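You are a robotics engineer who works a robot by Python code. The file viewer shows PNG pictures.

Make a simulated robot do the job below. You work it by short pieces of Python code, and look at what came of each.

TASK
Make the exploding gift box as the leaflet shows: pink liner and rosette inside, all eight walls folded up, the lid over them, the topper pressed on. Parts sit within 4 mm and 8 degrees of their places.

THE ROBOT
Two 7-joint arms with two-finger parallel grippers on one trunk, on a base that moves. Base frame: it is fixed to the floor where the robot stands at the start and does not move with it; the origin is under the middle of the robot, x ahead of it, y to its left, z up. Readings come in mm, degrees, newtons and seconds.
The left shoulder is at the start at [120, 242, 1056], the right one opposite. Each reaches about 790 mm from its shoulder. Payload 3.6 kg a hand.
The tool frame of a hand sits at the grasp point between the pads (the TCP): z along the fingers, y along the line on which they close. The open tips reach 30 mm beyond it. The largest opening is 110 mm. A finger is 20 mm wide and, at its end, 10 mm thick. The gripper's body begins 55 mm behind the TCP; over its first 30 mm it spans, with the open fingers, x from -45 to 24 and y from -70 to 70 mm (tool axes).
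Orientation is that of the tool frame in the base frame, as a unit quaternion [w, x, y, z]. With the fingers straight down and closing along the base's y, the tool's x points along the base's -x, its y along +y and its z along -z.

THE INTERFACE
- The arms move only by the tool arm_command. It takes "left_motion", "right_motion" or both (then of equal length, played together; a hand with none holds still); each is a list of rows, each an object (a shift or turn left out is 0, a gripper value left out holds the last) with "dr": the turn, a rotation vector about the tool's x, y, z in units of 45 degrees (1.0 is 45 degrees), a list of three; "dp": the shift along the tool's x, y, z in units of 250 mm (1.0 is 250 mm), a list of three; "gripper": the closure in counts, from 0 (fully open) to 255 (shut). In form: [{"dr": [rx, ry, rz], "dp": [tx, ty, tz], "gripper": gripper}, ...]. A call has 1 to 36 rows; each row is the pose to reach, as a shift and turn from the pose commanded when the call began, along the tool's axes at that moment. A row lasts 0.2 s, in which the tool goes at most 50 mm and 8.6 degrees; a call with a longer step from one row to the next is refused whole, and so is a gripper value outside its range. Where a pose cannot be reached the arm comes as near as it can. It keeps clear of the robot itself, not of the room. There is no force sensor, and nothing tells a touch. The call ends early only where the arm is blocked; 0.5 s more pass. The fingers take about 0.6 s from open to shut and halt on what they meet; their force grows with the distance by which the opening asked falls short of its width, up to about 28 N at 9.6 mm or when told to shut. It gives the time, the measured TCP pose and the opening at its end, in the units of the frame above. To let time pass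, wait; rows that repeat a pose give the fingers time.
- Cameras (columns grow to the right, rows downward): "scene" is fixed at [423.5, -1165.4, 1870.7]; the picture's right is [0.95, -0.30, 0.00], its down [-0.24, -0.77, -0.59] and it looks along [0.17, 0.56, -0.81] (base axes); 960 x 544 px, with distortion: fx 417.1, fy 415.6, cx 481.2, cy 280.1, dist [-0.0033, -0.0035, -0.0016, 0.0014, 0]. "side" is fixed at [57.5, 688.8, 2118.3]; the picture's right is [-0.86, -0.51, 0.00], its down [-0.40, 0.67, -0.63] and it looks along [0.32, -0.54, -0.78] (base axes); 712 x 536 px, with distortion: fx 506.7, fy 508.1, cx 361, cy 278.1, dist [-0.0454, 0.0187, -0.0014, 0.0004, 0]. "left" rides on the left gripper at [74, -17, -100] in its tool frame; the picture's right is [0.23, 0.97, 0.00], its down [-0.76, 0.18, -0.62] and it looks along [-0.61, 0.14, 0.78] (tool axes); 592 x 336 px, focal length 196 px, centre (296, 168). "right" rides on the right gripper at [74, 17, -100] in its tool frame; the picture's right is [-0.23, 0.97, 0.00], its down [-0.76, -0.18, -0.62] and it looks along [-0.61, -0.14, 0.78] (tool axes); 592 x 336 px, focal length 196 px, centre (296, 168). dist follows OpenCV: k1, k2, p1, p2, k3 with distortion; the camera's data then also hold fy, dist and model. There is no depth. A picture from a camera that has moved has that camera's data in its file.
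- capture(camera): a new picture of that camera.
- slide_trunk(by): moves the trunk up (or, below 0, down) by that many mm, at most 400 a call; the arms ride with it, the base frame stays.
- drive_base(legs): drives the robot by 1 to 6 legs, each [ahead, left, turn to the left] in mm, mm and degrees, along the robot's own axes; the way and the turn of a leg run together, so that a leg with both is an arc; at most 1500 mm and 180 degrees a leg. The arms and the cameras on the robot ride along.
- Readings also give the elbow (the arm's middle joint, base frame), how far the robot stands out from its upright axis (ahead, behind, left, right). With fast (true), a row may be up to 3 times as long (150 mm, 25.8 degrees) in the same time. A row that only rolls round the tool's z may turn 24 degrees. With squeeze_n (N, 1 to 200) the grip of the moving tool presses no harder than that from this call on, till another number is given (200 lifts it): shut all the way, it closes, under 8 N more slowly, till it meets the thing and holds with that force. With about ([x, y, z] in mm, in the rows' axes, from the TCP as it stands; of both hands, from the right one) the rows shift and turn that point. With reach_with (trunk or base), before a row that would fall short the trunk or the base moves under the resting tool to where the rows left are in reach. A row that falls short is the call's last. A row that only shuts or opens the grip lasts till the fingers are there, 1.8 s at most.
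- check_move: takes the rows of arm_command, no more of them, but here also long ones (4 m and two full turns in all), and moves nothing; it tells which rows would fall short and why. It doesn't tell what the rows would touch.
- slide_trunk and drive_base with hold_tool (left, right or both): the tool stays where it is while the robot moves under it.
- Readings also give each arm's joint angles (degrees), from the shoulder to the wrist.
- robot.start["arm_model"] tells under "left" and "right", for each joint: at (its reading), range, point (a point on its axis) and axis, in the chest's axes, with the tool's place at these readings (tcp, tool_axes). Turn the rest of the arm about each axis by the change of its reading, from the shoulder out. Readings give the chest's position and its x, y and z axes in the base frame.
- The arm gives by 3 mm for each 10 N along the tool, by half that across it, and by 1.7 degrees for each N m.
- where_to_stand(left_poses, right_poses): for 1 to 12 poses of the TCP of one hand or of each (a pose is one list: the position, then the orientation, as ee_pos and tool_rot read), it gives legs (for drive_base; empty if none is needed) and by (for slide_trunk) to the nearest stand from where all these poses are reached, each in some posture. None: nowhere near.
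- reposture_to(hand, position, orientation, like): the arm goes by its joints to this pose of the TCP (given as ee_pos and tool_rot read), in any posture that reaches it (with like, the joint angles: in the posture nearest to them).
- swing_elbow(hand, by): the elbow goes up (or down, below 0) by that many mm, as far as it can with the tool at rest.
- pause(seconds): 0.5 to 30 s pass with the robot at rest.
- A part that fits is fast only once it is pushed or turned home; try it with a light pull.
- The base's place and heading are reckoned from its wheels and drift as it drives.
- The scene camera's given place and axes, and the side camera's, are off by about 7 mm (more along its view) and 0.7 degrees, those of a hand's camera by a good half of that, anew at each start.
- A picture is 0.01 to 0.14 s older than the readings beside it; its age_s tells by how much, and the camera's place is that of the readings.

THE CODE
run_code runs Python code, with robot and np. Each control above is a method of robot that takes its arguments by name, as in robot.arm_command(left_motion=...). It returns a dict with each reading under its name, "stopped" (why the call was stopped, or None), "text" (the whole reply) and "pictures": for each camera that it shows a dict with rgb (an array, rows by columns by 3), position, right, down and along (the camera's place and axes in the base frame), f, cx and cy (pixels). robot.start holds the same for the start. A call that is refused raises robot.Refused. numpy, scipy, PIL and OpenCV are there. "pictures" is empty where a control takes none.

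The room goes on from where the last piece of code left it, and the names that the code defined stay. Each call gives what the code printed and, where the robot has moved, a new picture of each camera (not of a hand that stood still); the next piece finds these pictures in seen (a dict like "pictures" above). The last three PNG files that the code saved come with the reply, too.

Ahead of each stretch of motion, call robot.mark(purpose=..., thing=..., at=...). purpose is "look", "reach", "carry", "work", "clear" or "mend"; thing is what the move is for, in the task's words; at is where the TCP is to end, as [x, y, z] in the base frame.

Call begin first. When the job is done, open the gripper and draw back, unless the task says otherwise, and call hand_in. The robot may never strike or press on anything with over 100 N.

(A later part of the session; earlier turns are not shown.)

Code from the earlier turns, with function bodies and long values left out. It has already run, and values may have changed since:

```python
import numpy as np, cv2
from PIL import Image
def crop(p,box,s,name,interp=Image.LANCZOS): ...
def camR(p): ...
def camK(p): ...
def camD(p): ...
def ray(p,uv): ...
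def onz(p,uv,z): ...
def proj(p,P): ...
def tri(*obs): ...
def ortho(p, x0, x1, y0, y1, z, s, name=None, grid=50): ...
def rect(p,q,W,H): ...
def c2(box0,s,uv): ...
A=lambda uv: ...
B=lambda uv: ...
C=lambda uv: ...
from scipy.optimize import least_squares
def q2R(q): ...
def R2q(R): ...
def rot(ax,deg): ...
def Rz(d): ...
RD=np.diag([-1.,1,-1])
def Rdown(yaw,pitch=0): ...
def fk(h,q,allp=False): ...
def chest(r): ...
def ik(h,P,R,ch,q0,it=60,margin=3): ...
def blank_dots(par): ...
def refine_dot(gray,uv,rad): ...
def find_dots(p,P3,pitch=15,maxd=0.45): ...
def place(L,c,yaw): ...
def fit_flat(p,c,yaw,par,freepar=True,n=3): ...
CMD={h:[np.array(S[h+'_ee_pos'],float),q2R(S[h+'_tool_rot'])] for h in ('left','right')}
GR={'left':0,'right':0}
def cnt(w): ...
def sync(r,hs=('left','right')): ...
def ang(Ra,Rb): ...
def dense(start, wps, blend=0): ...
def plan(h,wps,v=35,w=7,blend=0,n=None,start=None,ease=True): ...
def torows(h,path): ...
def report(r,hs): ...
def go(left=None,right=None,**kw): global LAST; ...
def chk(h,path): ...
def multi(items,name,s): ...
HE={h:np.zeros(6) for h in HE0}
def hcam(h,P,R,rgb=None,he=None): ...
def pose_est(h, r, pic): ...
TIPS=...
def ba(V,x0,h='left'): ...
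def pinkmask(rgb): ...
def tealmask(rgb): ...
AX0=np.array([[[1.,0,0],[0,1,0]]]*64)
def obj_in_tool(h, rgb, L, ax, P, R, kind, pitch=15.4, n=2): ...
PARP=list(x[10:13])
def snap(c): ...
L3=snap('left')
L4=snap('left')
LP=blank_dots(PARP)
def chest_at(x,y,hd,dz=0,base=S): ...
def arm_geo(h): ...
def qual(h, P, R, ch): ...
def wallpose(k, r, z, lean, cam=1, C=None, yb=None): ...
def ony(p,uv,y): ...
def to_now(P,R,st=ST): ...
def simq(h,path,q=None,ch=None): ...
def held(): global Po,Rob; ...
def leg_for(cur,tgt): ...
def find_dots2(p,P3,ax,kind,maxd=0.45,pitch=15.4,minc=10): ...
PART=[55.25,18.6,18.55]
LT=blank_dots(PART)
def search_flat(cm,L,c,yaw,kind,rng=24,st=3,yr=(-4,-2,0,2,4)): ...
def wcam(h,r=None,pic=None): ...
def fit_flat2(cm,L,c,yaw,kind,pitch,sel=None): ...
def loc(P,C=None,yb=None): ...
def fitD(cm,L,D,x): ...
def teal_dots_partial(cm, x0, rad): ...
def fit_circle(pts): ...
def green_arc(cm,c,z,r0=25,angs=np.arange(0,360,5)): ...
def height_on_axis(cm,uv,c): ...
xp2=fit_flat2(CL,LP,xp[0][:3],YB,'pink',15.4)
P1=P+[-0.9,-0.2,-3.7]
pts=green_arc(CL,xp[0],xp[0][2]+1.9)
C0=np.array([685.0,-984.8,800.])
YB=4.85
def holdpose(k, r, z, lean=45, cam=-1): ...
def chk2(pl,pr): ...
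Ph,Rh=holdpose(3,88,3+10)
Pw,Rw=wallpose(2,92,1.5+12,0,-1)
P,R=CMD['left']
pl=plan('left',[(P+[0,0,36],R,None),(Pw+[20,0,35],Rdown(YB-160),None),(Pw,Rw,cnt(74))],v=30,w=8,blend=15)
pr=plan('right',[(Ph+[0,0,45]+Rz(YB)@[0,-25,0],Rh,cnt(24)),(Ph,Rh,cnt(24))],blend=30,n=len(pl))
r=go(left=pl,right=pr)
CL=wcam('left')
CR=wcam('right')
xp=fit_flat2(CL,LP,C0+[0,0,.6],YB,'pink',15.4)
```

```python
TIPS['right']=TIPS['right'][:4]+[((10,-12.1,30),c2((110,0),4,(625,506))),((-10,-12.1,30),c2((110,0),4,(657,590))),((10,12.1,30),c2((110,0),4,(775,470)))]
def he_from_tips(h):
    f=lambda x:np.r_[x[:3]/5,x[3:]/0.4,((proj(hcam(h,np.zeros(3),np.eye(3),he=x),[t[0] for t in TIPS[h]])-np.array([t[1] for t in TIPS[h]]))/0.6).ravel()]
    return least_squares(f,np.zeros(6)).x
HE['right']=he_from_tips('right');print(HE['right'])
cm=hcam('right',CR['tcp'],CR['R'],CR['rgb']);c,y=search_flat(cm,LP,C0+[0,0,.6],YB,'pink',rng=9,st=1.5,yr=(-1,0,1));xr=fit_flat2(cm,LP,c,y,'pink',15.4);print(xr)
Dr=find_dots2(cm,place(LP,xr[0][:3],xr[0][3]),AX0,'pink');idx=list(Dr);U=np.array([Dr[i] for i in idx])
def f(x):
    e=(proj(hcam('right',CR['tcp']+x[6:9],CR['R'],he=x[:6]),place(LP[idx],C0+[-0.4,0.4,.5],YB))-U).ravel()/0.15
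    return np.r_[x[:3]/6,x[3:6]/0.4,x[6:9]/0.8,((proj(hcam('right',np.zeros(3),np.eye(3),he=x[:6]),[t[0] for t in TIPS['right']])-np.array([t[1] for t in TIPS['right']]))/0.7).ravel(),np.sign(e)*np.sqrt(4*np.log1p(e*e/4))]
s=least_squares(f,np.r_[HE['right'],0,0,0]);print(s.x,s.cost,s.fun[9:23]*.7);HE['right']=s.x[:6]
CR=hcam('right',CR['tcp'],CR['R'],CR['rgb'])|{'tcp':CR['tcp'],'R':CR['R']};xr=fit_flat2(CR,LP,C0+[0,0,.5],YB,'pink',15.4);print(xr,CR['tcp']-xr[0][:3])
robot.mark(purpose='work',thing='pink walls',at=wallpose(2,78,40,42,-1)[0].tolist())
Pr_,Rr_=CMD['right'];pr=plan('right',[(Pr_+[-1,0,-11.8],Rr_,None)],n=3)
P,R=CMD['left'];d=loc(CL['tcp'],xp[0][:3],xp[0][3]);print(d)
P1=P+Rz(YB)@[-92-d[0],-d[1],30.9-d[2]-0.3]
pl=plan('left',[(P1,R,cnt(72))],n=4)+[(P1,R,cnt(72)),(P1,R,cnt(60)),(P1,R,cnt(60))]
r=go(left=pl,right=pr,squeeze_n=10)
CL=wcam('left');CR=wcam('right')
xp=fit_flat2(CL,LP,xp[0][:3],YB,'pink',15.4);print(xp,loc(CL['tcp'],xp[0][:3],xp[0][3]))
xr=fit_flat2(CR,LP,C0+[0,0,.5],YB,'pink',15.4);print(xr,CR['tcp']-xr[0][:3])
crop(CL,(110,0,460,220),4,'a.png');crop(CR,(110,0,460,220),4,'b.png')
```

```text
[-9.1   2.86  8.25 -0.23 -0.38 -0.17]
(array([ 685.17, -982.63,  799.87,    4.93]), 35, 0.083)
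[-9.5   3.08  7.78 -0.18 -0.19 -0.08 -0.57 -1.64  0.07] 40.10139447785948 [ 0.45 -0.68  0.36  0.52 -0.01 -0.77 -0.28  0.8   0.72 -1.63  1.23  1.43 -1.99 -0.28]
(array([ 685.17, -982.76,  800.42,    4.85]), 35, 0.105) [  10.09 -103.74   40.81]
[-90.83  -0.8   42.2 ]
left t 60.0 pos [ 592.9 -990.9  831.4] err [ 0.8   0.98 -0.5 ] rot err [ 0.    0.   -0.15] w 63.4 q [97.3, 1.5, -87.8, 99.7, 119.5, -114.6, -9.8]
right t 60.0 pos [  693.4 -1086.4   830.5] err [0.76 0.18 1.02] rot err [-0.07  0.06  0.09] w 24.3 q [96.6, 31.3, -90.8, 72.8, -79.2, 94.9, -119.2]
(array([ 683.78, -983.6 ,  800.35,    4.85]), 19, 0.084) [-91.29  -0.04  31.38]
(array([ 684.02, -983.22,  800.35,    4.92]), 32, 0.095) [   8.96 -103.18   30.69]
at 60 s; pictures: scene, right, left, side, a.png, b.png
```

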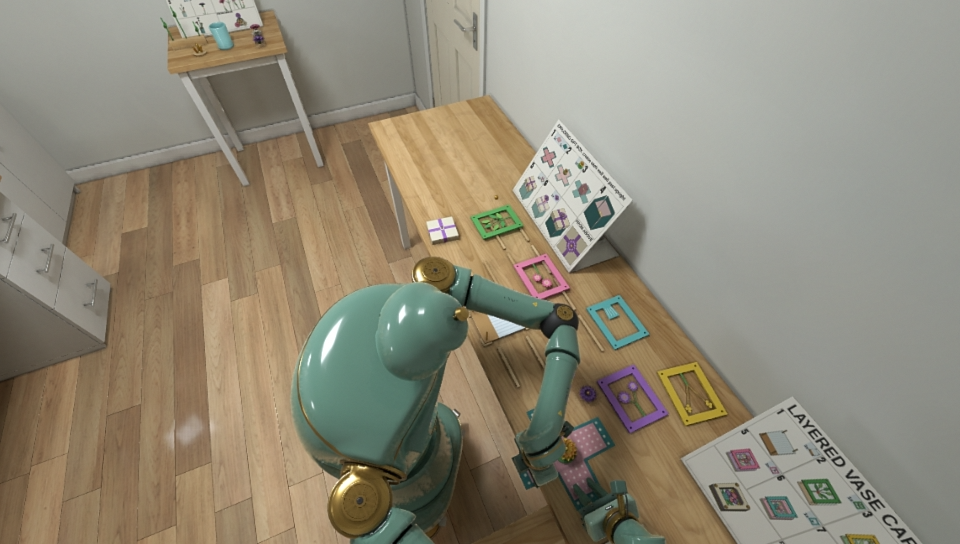

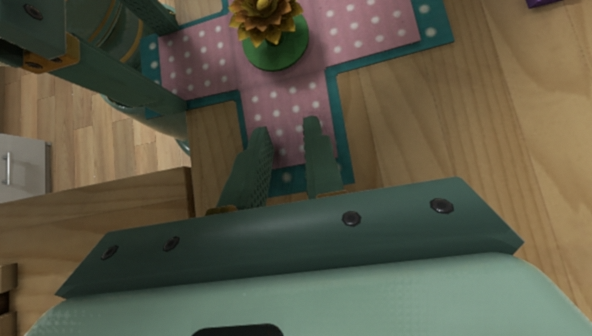

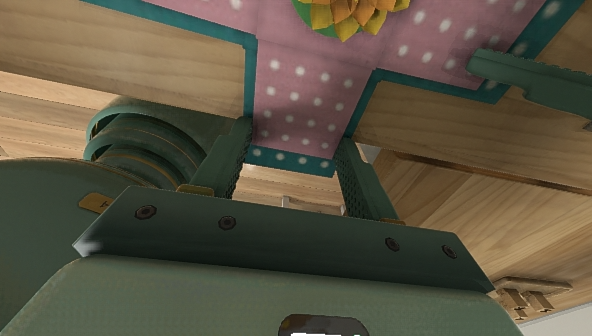

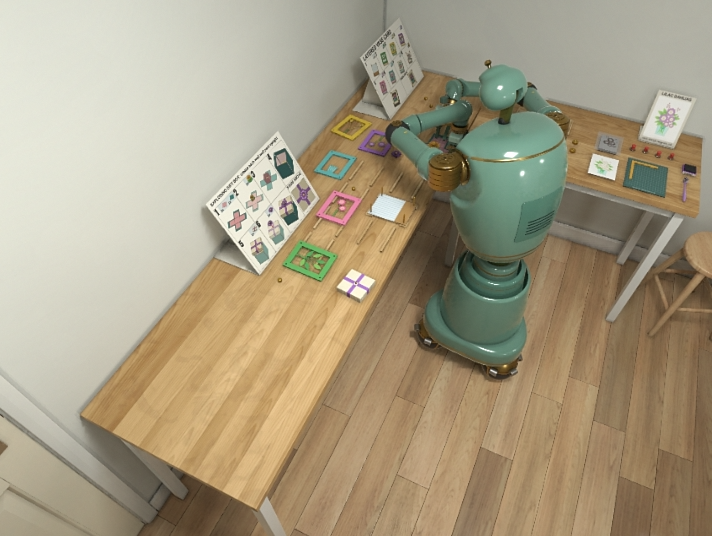

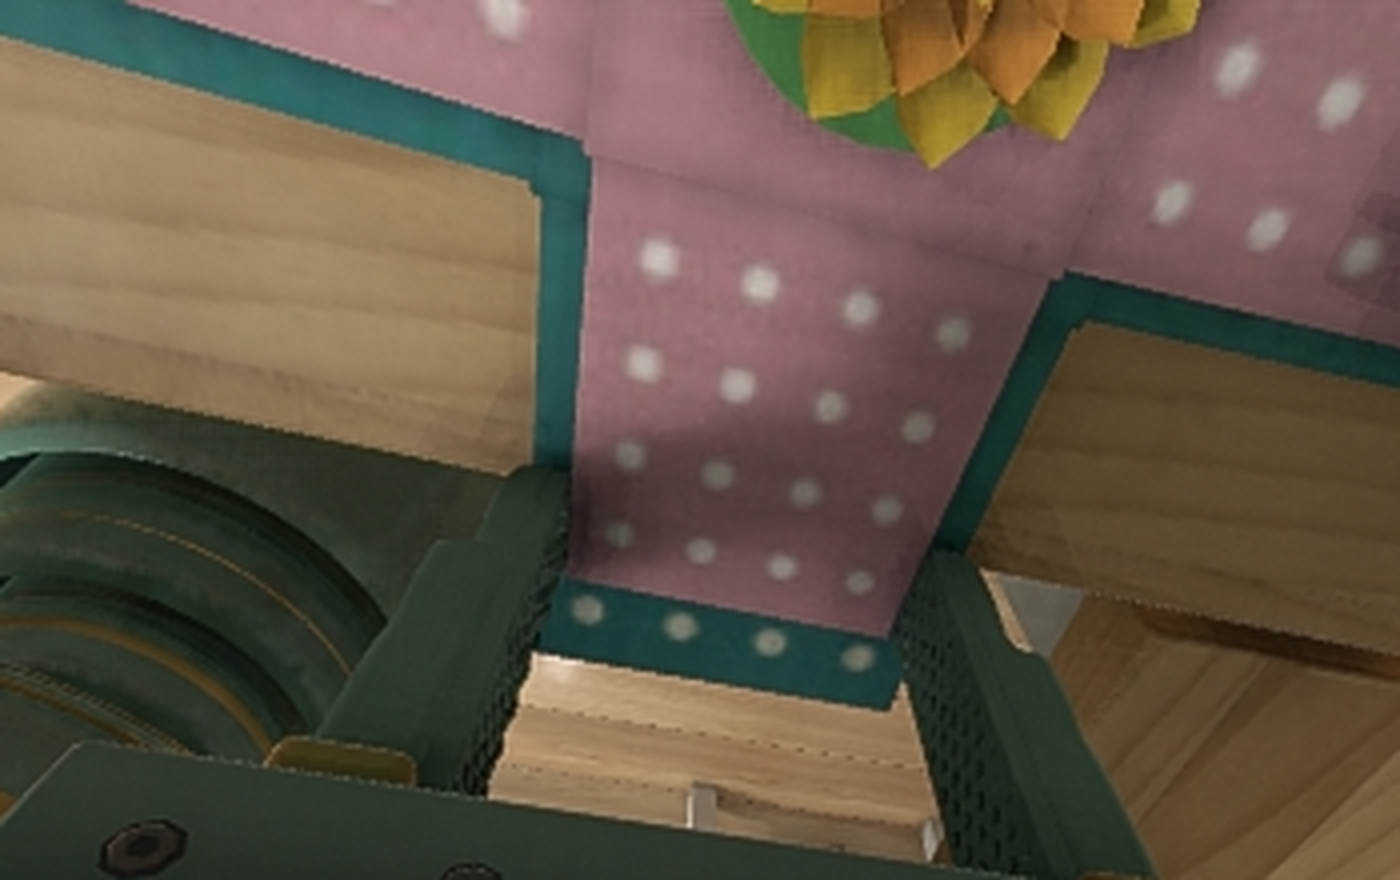

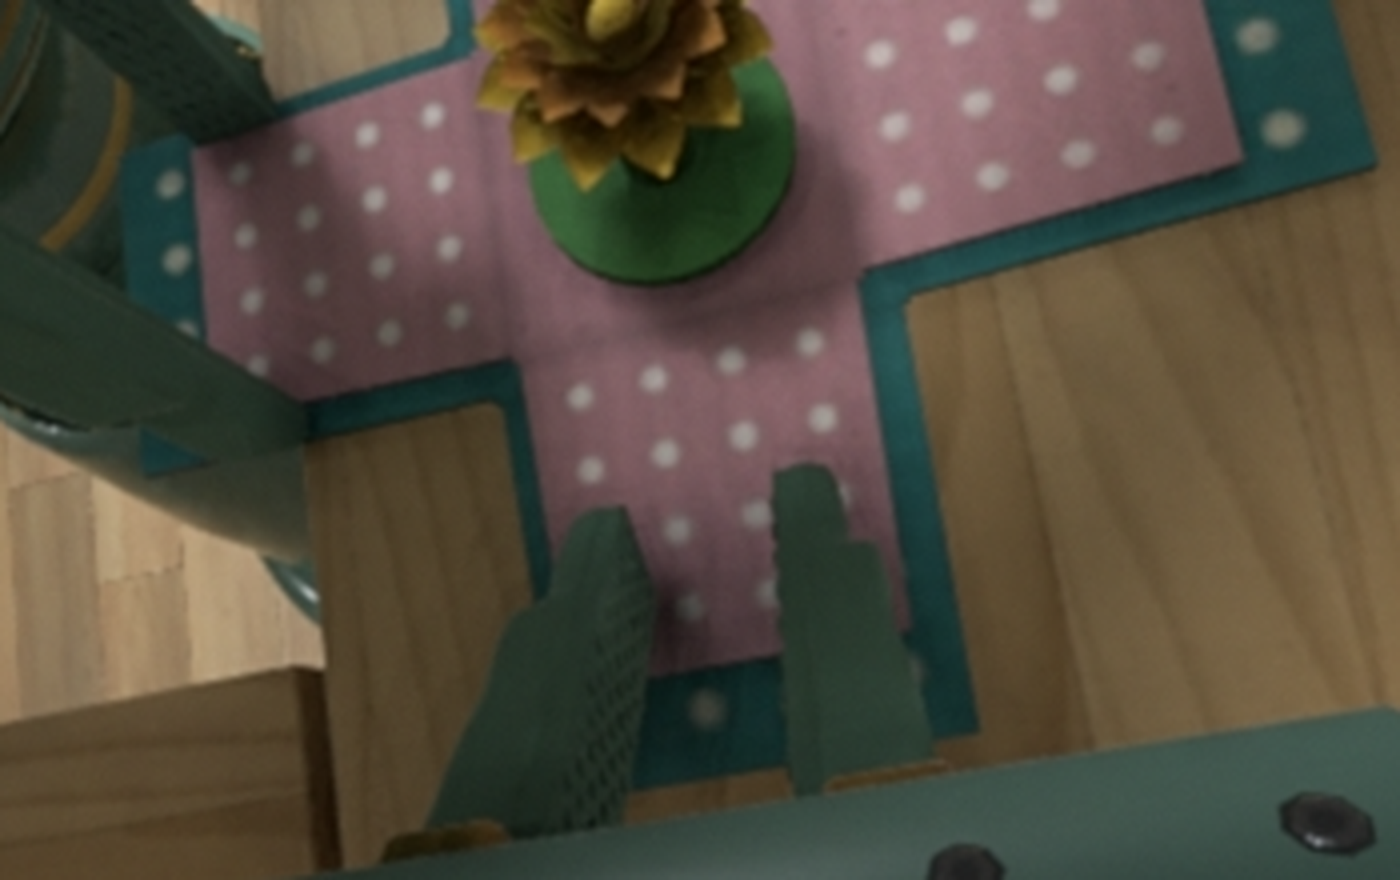

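```python
HP=34.6;HT=42.3
def wall_dots(kind,k,th,C,yb,zh):
    par,H=(PARP,HP) if kind=='pink' else (PART,HT);t=np.radians(th);d=np.array([np.cos(t),0,np.sin(t)]);nrm=np.array([-np.sin(t),0,np.cos(t)]);W=Rz(yb+90*k)
    Ps=[np.array([H,(j-1.5)*par[2],-0.75])+d*(par[0]+par[1]*i-H)+nrm*0.75 for i in range(4) for j in range(4)]
    return np.array(Ps)@W.T+np.r_[C[0],C[1],zh],np.array([[W@d,W@[0,1,0]]]*16)
def wall_outline(kind,k,th,C,yb,zh=None):
    H,Lw,hw,z=(HP,69.2,31.8,2.25) if kind=='pink' else (HT,81.7,38.7,0.75);t=np.radians(th);d=np.array([np.cos(t),0,np.sin(t)]);z=z+798.3 if zh is None else zh
    Ps=np.array([[H,-hw,0],np.array([H,-hw,0])+d*Lw,np.array([H,hw,0])+d*Lw,[H,hw,0]])
    return Ps@Rz(yb+90*k).T+np.r_[C[0],C[1],z]
def overlay(cm,box,s,name,polys,col=(255,255,0)):
    im=np.array(crop(cm,box,s,name))
    for Pl in polys:
        Pl=np.array(Pl);Q=np.vstack([np.linspace(Pl[i],Pl[(i+1)%len(Pl)],12) for i in range(len(Pl))])
        uv=(proj(cm,Q)-np.array(box[:2])+.5)*s-.5
        for u in uv: cv2.circle(im,(int(round(u[0])),int(round(u[1]))),1,col,-1)
    Image.fromarray(im).save(name);return im
def arc_rigid(P,R,Hp,k,angs,g):
    ax=Rz(YB+90*k)@[0,-1,0];return [(Hp+rot(ax,a)@(P-Hp),rot(ax,a)@R,g) for a in angs]
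P,R=CMD['left'];P=P+[0,0,0.7];Hp=P+Rz(YB)@[91.3-HP,0,-29.25]
r=go(left=arc_rigid(P,R,Hp,2,[2,6,12,18,24,30,36,40],GR['left']))
CL=wcam('left');CR=wcam('right')
xr=fit_flat2(CR,LP,xr[0][:3],YB,'pink',15.4,sel=list(range(16))+list(range(48,64)));print(xr)
overlay(CL,(110,0,460,220),4,'a.png',[wall_outline('pink',2,40,xp[0],xp[0][3])]);overlay(CR,(110,0,460,220),4,'b.png',[wall_outline('pink',2,40,xr[0],xr[0][3])])
```

```text
left t 62.1 pos [ 625.1 -989.7  862.4] err [ 1.05 -0.53  0.2 ] rot err [-0.1   0.28 -0.06] w 60.7 q [86.0, 10.7, -70.8, 84.4, 143.6, -111.6, -36.4]
(array([ 683.57, -983.62,  800.45,    5.21]), 18, 0.062)
at 62 s; pictures: scene, left, side, a.png, b.png
```

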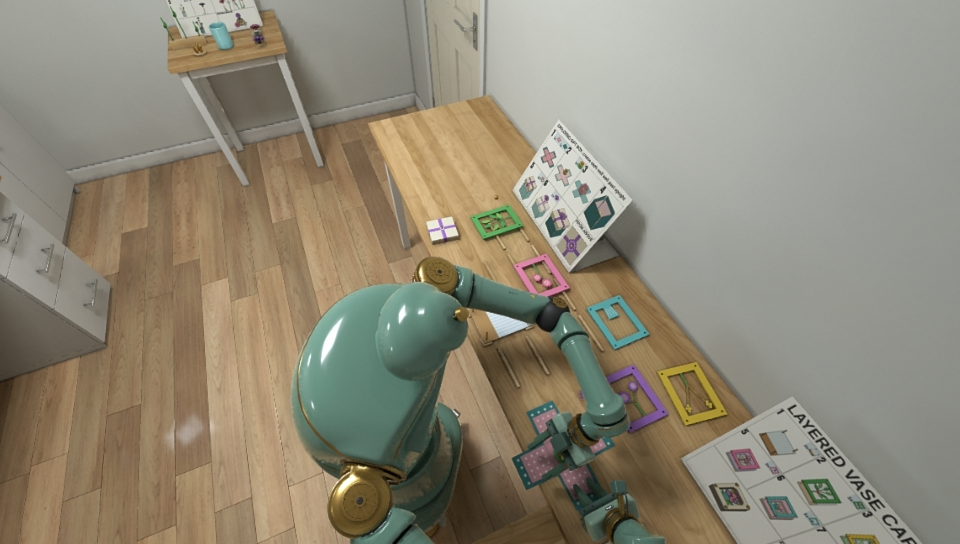

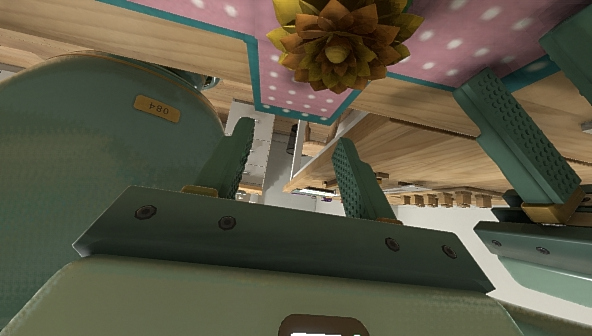

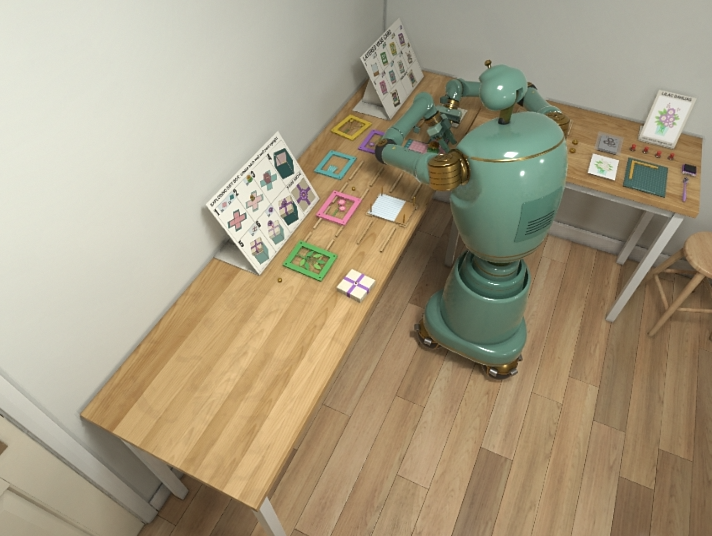

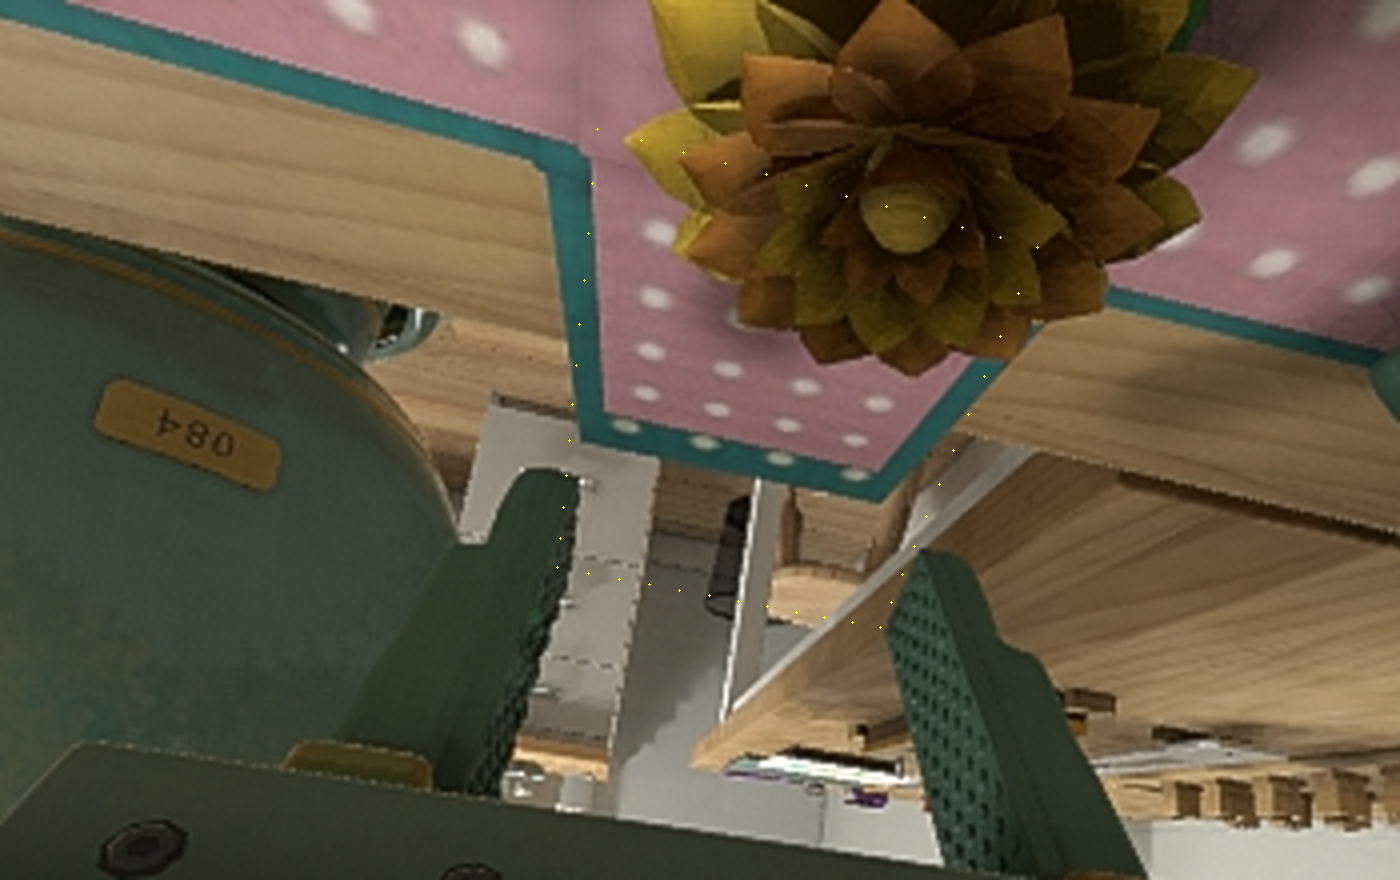

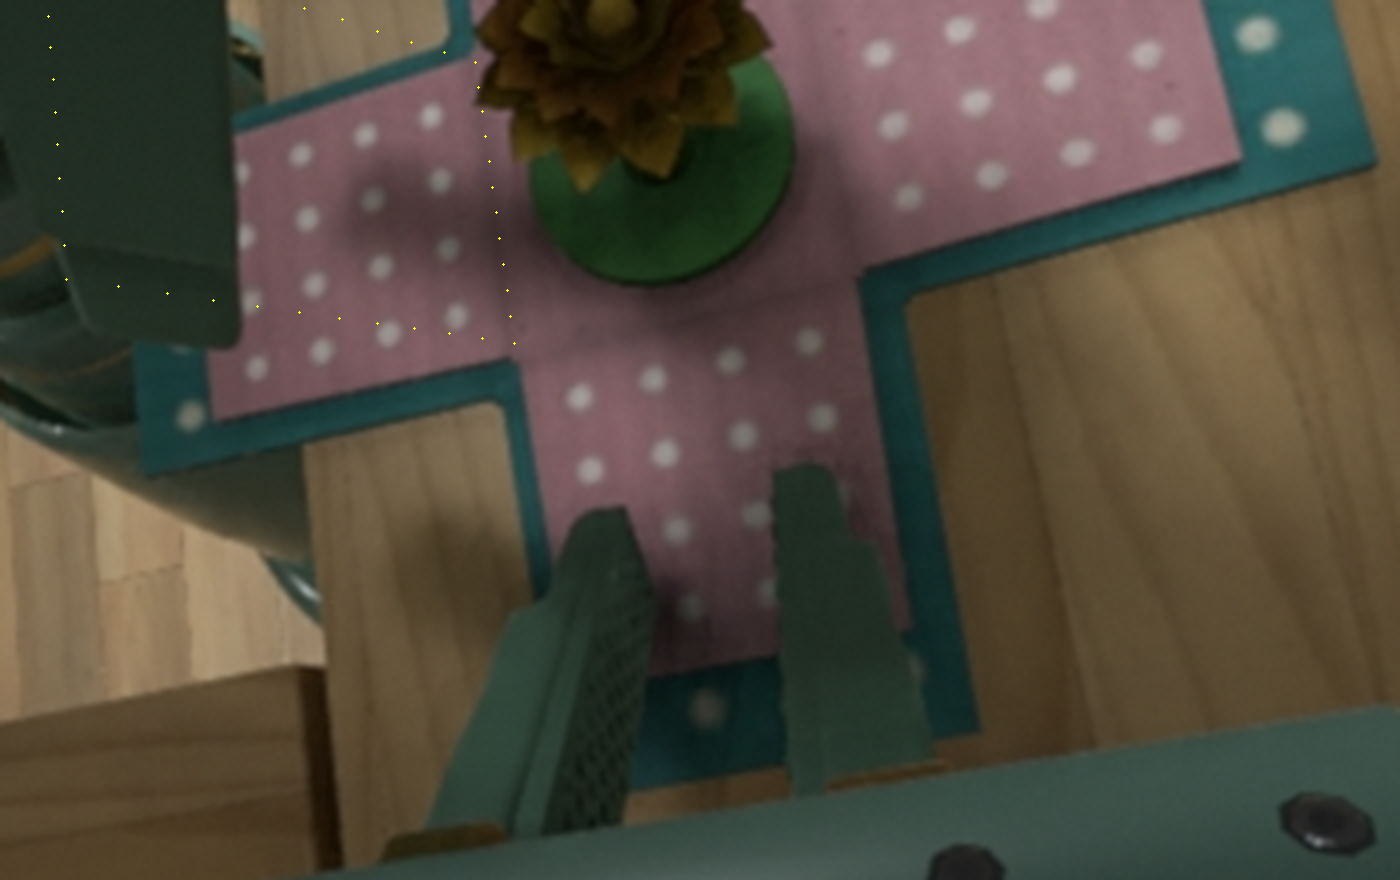

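```python
def fit_wall(cm,kind,k,C,yb,zh,ths=np.arange(-4,125,1.0),verbose=False):
    rgb=cm['rgb'];g=rgb[...,1 if kind=='pink' else 0].astype(np.float32);g=cv2.GaussianBlur(g,(0,0),1.2)-cv2.GaussianBlur(g,(0,0),4);sc_=[]
    for th in ths:
        Ps,ax=wall_dots(kind,k,th,C,yb,zh);uv=proj(cm,Ps).astype(np.float32);sc_.append(float(np.clip(cv2.remap(g,uv[:,:1],uv[:,1:],cv2.INTER_LINEAR),-10,15).sum()))
    th=ths[int(np.argmax(sc_))];Ps,ax=wall_dots(kind,k,th,C,yb,zh);D=find_dots2(cm,Ps,ax,kind,pitch=15.4 if kind=='pink' else 18.6);idx=list(D)
    if len(idx)<2: return th,0,None
    U=np.array([D[i] for i in idx]);s=least_squares(lambda x:(proj(cm,wall_dots(kind,k,x[0],C,yb,zh)[0][idx])-U).ravel(),[th],loss='cauchy',f_scale=.3)
    return round(s.x[0],1),len(idx),round(float(np.median(abs(s.fun))),2)
for k in (0,2,3): print(k,fit_wall(CR,'pink',k,xr[0],xr[0][3],xr[0][2]))
multi([(CR,(185,75,255,135)),(CR,(315,45,385,105))],'a.png',11)
crop(CL,(430,30,592,230),6,'b.png')
multi([(L4,(235,110,270,160)),(L4,(325,130,360,180))],'c.png',20)
```

```text
0 (np.float64(0.1), 9, 0.07)
2 (np.float64(0.0), 13, 0.17)
3 (np.float64(0.0), 9, 0.06)
at 62 s; pictures: a.png, b.png, c.png
```

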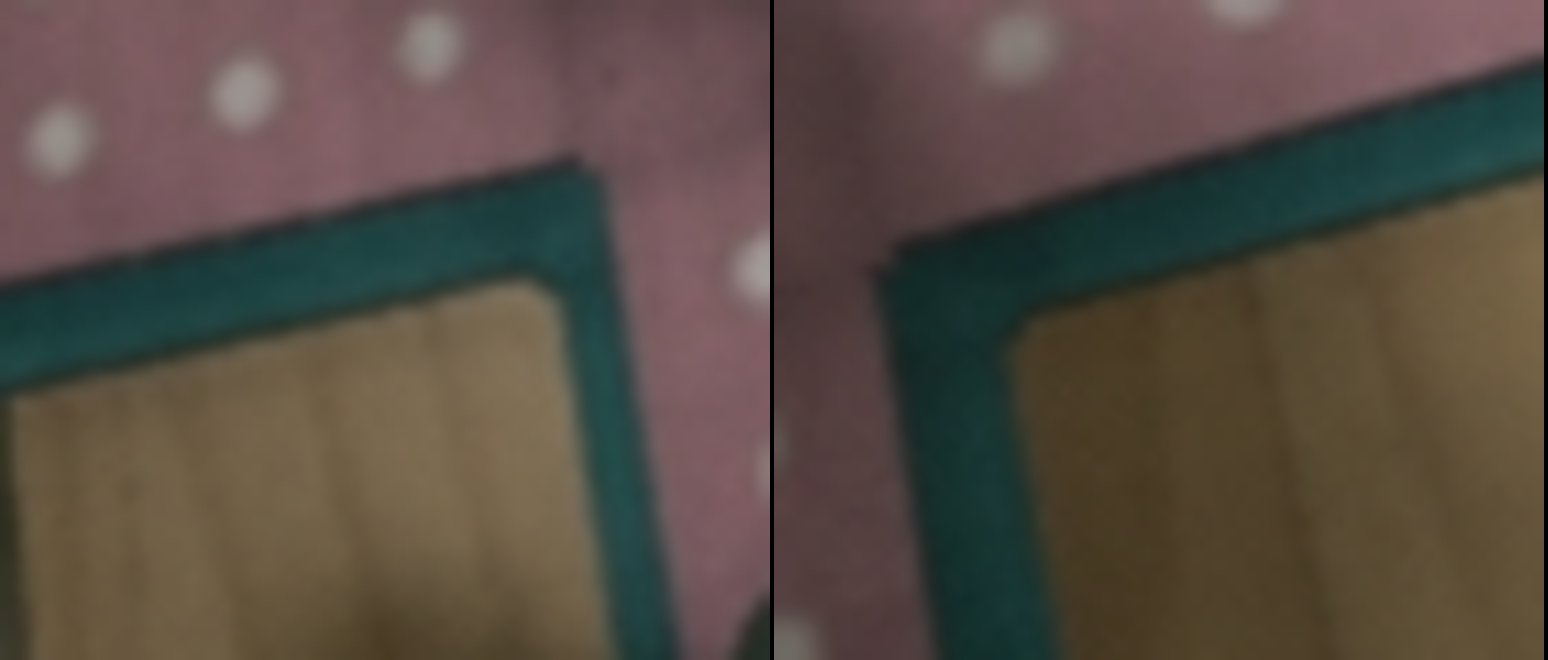

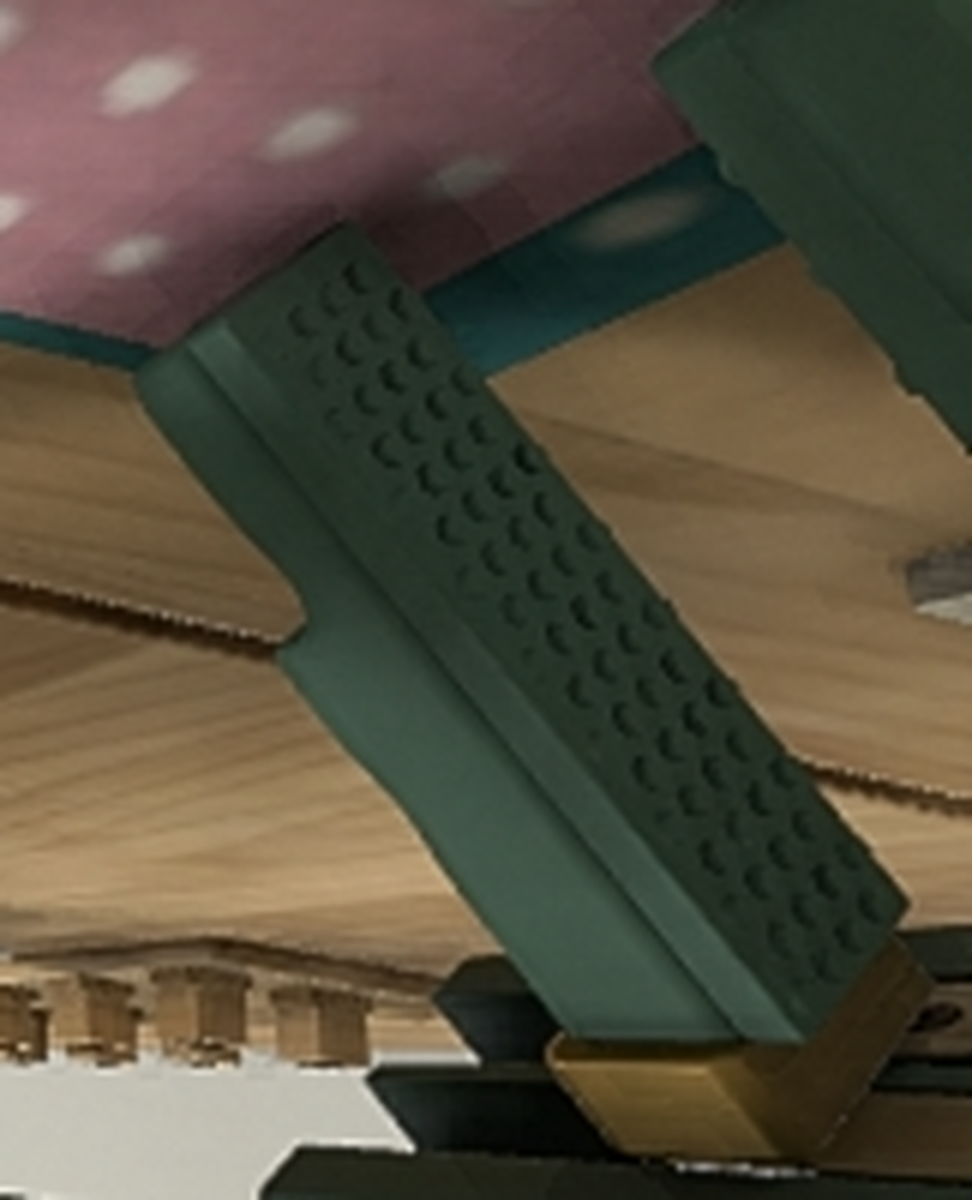

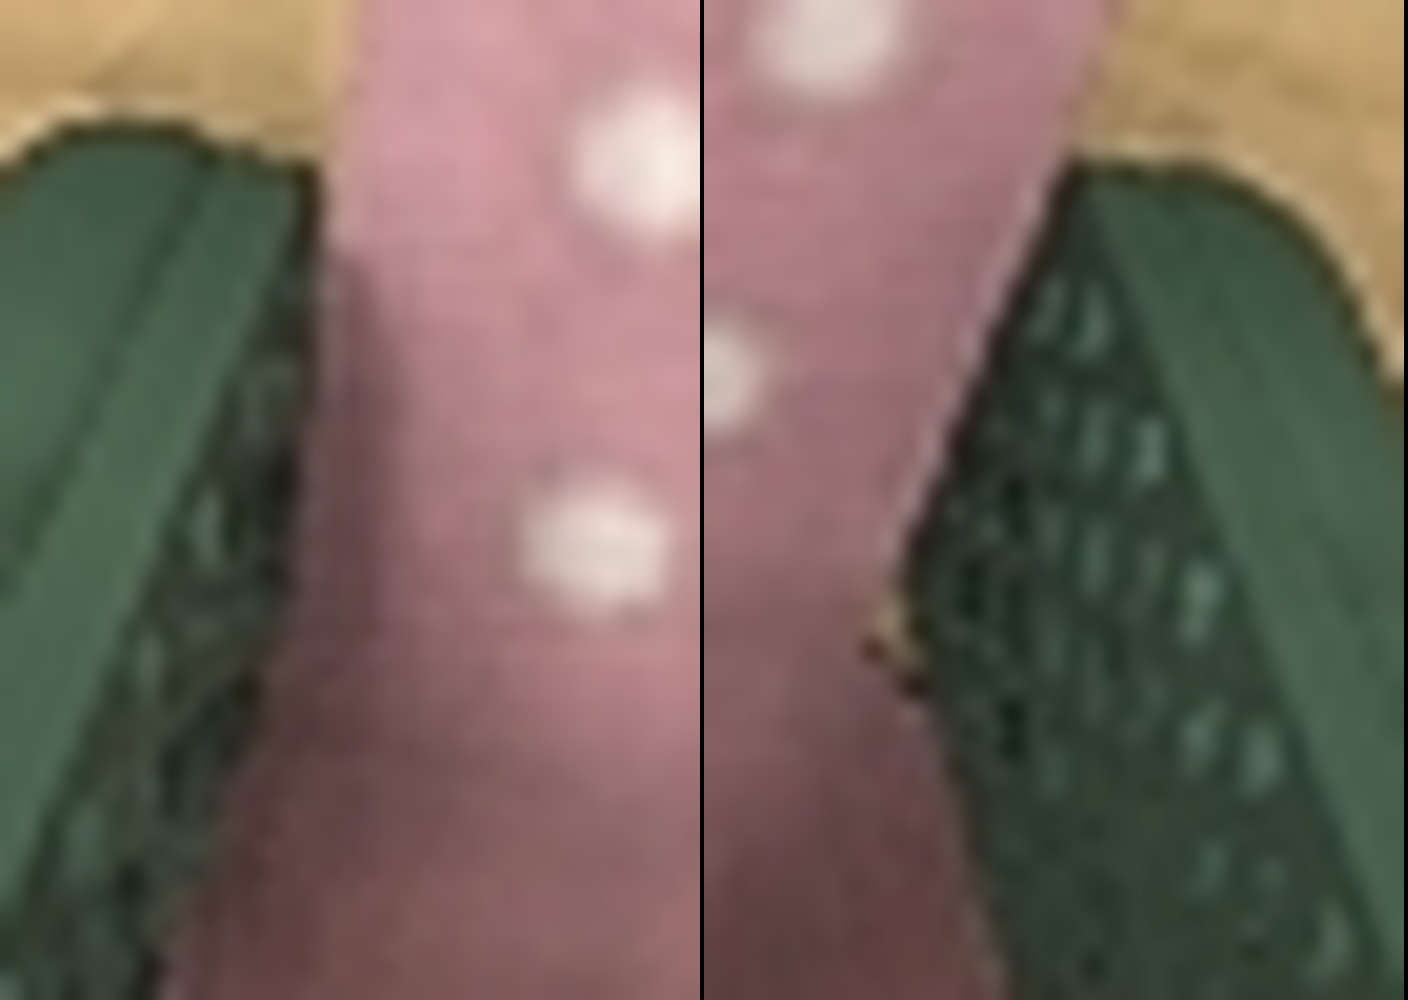

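```python
robot.mark(purpose='mend',thing='pink walls',at=wallpose(2,91,1.3,0,-1)[0].tolist())
Pc=P1+Rz(YB)@[1.0,0,-0.9];Rv=R
pl=plan('left',[(Pc+[2,0,12],Rv,cnt(72)),(Pc,Rv,cnt(71))],v=14,w=8,blend=6)
pl+=[(Pc,Rv,cnt(71))]
r=go(left=pl)
CL=wcam('left');xp=fit_flat2(CL,LP,xp[0][:3],YB,'pink',15.4);print(xp,loc(CL['tcp'],xp[0][:3],xp[0][3]))
r=go(left=[(Pc,Rv,cnt(58))]*3,squeeze_n=3.5)
CL=wcam('left');xp=fit_flat2(CL,LP,xp[0][:3],YB,'pink',15.4);print(xp,loc(CL['tcp'],xp[0][:3],xp[0][3]))
crop(CL,(110,0,460,220),4,'a.png')
```

```text
left t 63.9 pos [ 593.  -990.4  831.8] err [-0.09  1.4   0.8 ] rot err [ 0.   -0.11 -0.04] w 71.7 q [97.7, 1.6, -88.0, 99.9, 119.3, -114.2, -9.8]
(array([ 682.52, -983.35,  800.91,    4.97]), 20, 0.119) [-89.94   0.25  30.82]
left t 65.9 pos [ 592.9 -990.6  831.8] err [-0.19  1.2   0.8 ] rot err [ 0.    0.   -0.04] w 64.3 q [97.7, 1.6, -88.0, 99.8, 119.4, -114.2, -9.9]
(array([ 682.66, -983.38,  800.86,    4.93]), 19, 0.099) [-90.22   0.01  30.86]
at 66 s; pictures: scene, left, side, a.png
```

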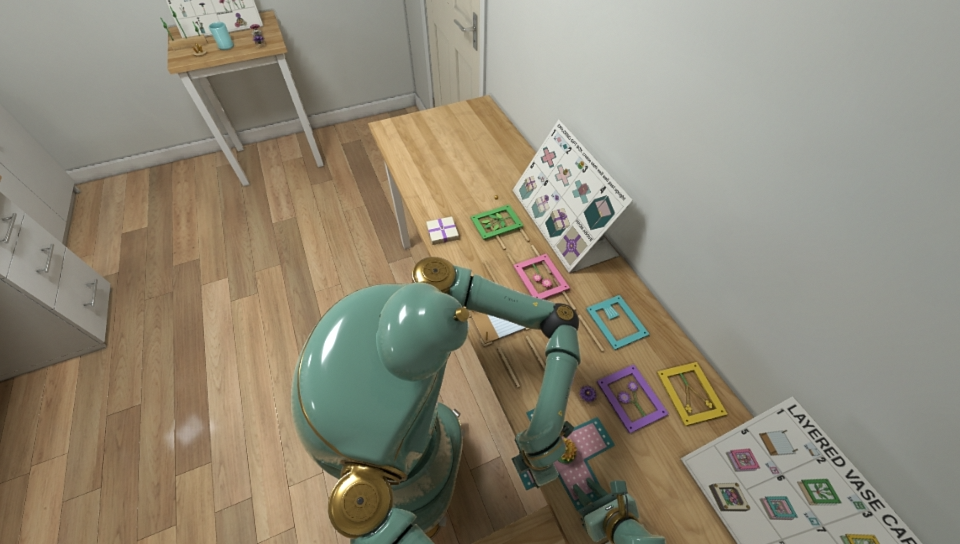

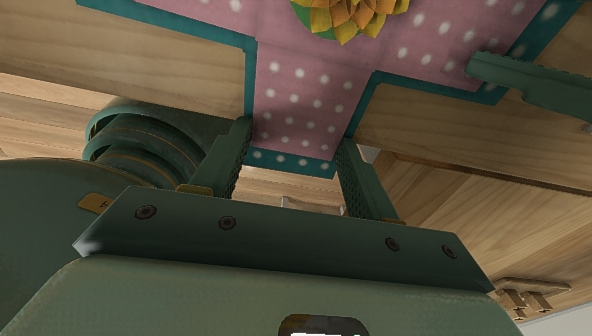

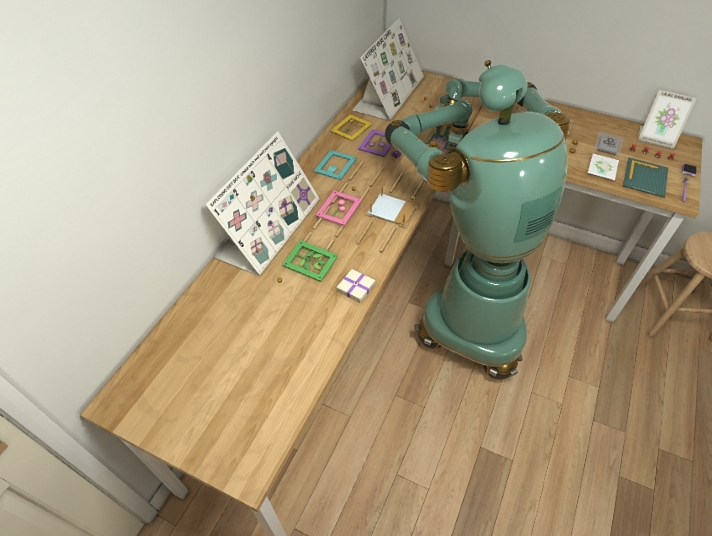

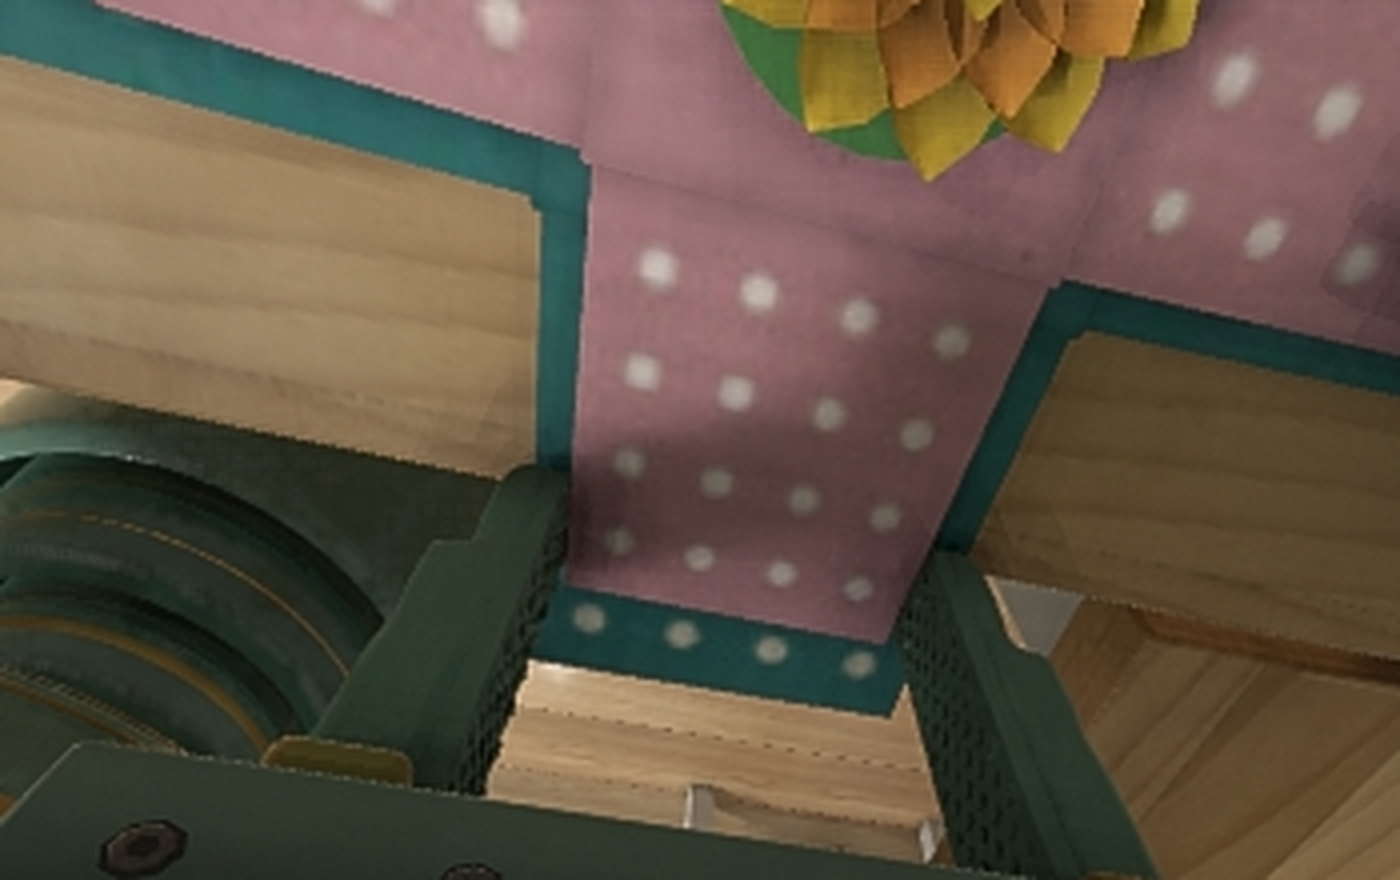

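```python
robot.mark(purpose='work',thing='pink walls',at=wallpose(2,72,40,0,-1)[0].tolist())
def arc_up(P,R,k,rho,angs,g,dz=0):
    W=Rz(YB+90*k);return [(P+W@[rho*(np.cos(np.radians(a))-1),0,rho*np.sin(np.radians(a))+dz],R,g) for a in angs]
r=go(left=arc_up(Pc,Rv,2,45.6,[1,4,8,12,15],GR['left'],1.0))
CL=wcam('left');CR=wcam('right')
xr=fit_flat2(CR,LP,xr[0][:3],YB,'pink',15.4,sel=list(range(16))+list(range(48,64)));print(xr,fit_wall(CR,'pink',2,xr[0],xr[0][3],xr[0][2]))
crop(CL,(110,0,460,220),4,'a.png');crop(CR,(110,0,460,220),4,'b.png')
```

```text
left t 67.3 pos [ 594.7 -992.8  843.9] err [ 0.06 -1.13  0.1 ] rot err [-0.    0.11  0.08] w 57.2 q [99.5, 1.7, -87.3, 99.8, 121.7, -114.6, -9.7]
(array([ 684.12, -983.6 ,  800.43,    4.88]), 19, 0.085) (np.float64(0.4), 15, 0.2)
at 67 s; pictures: scene, left, side, a.png, b.png
```

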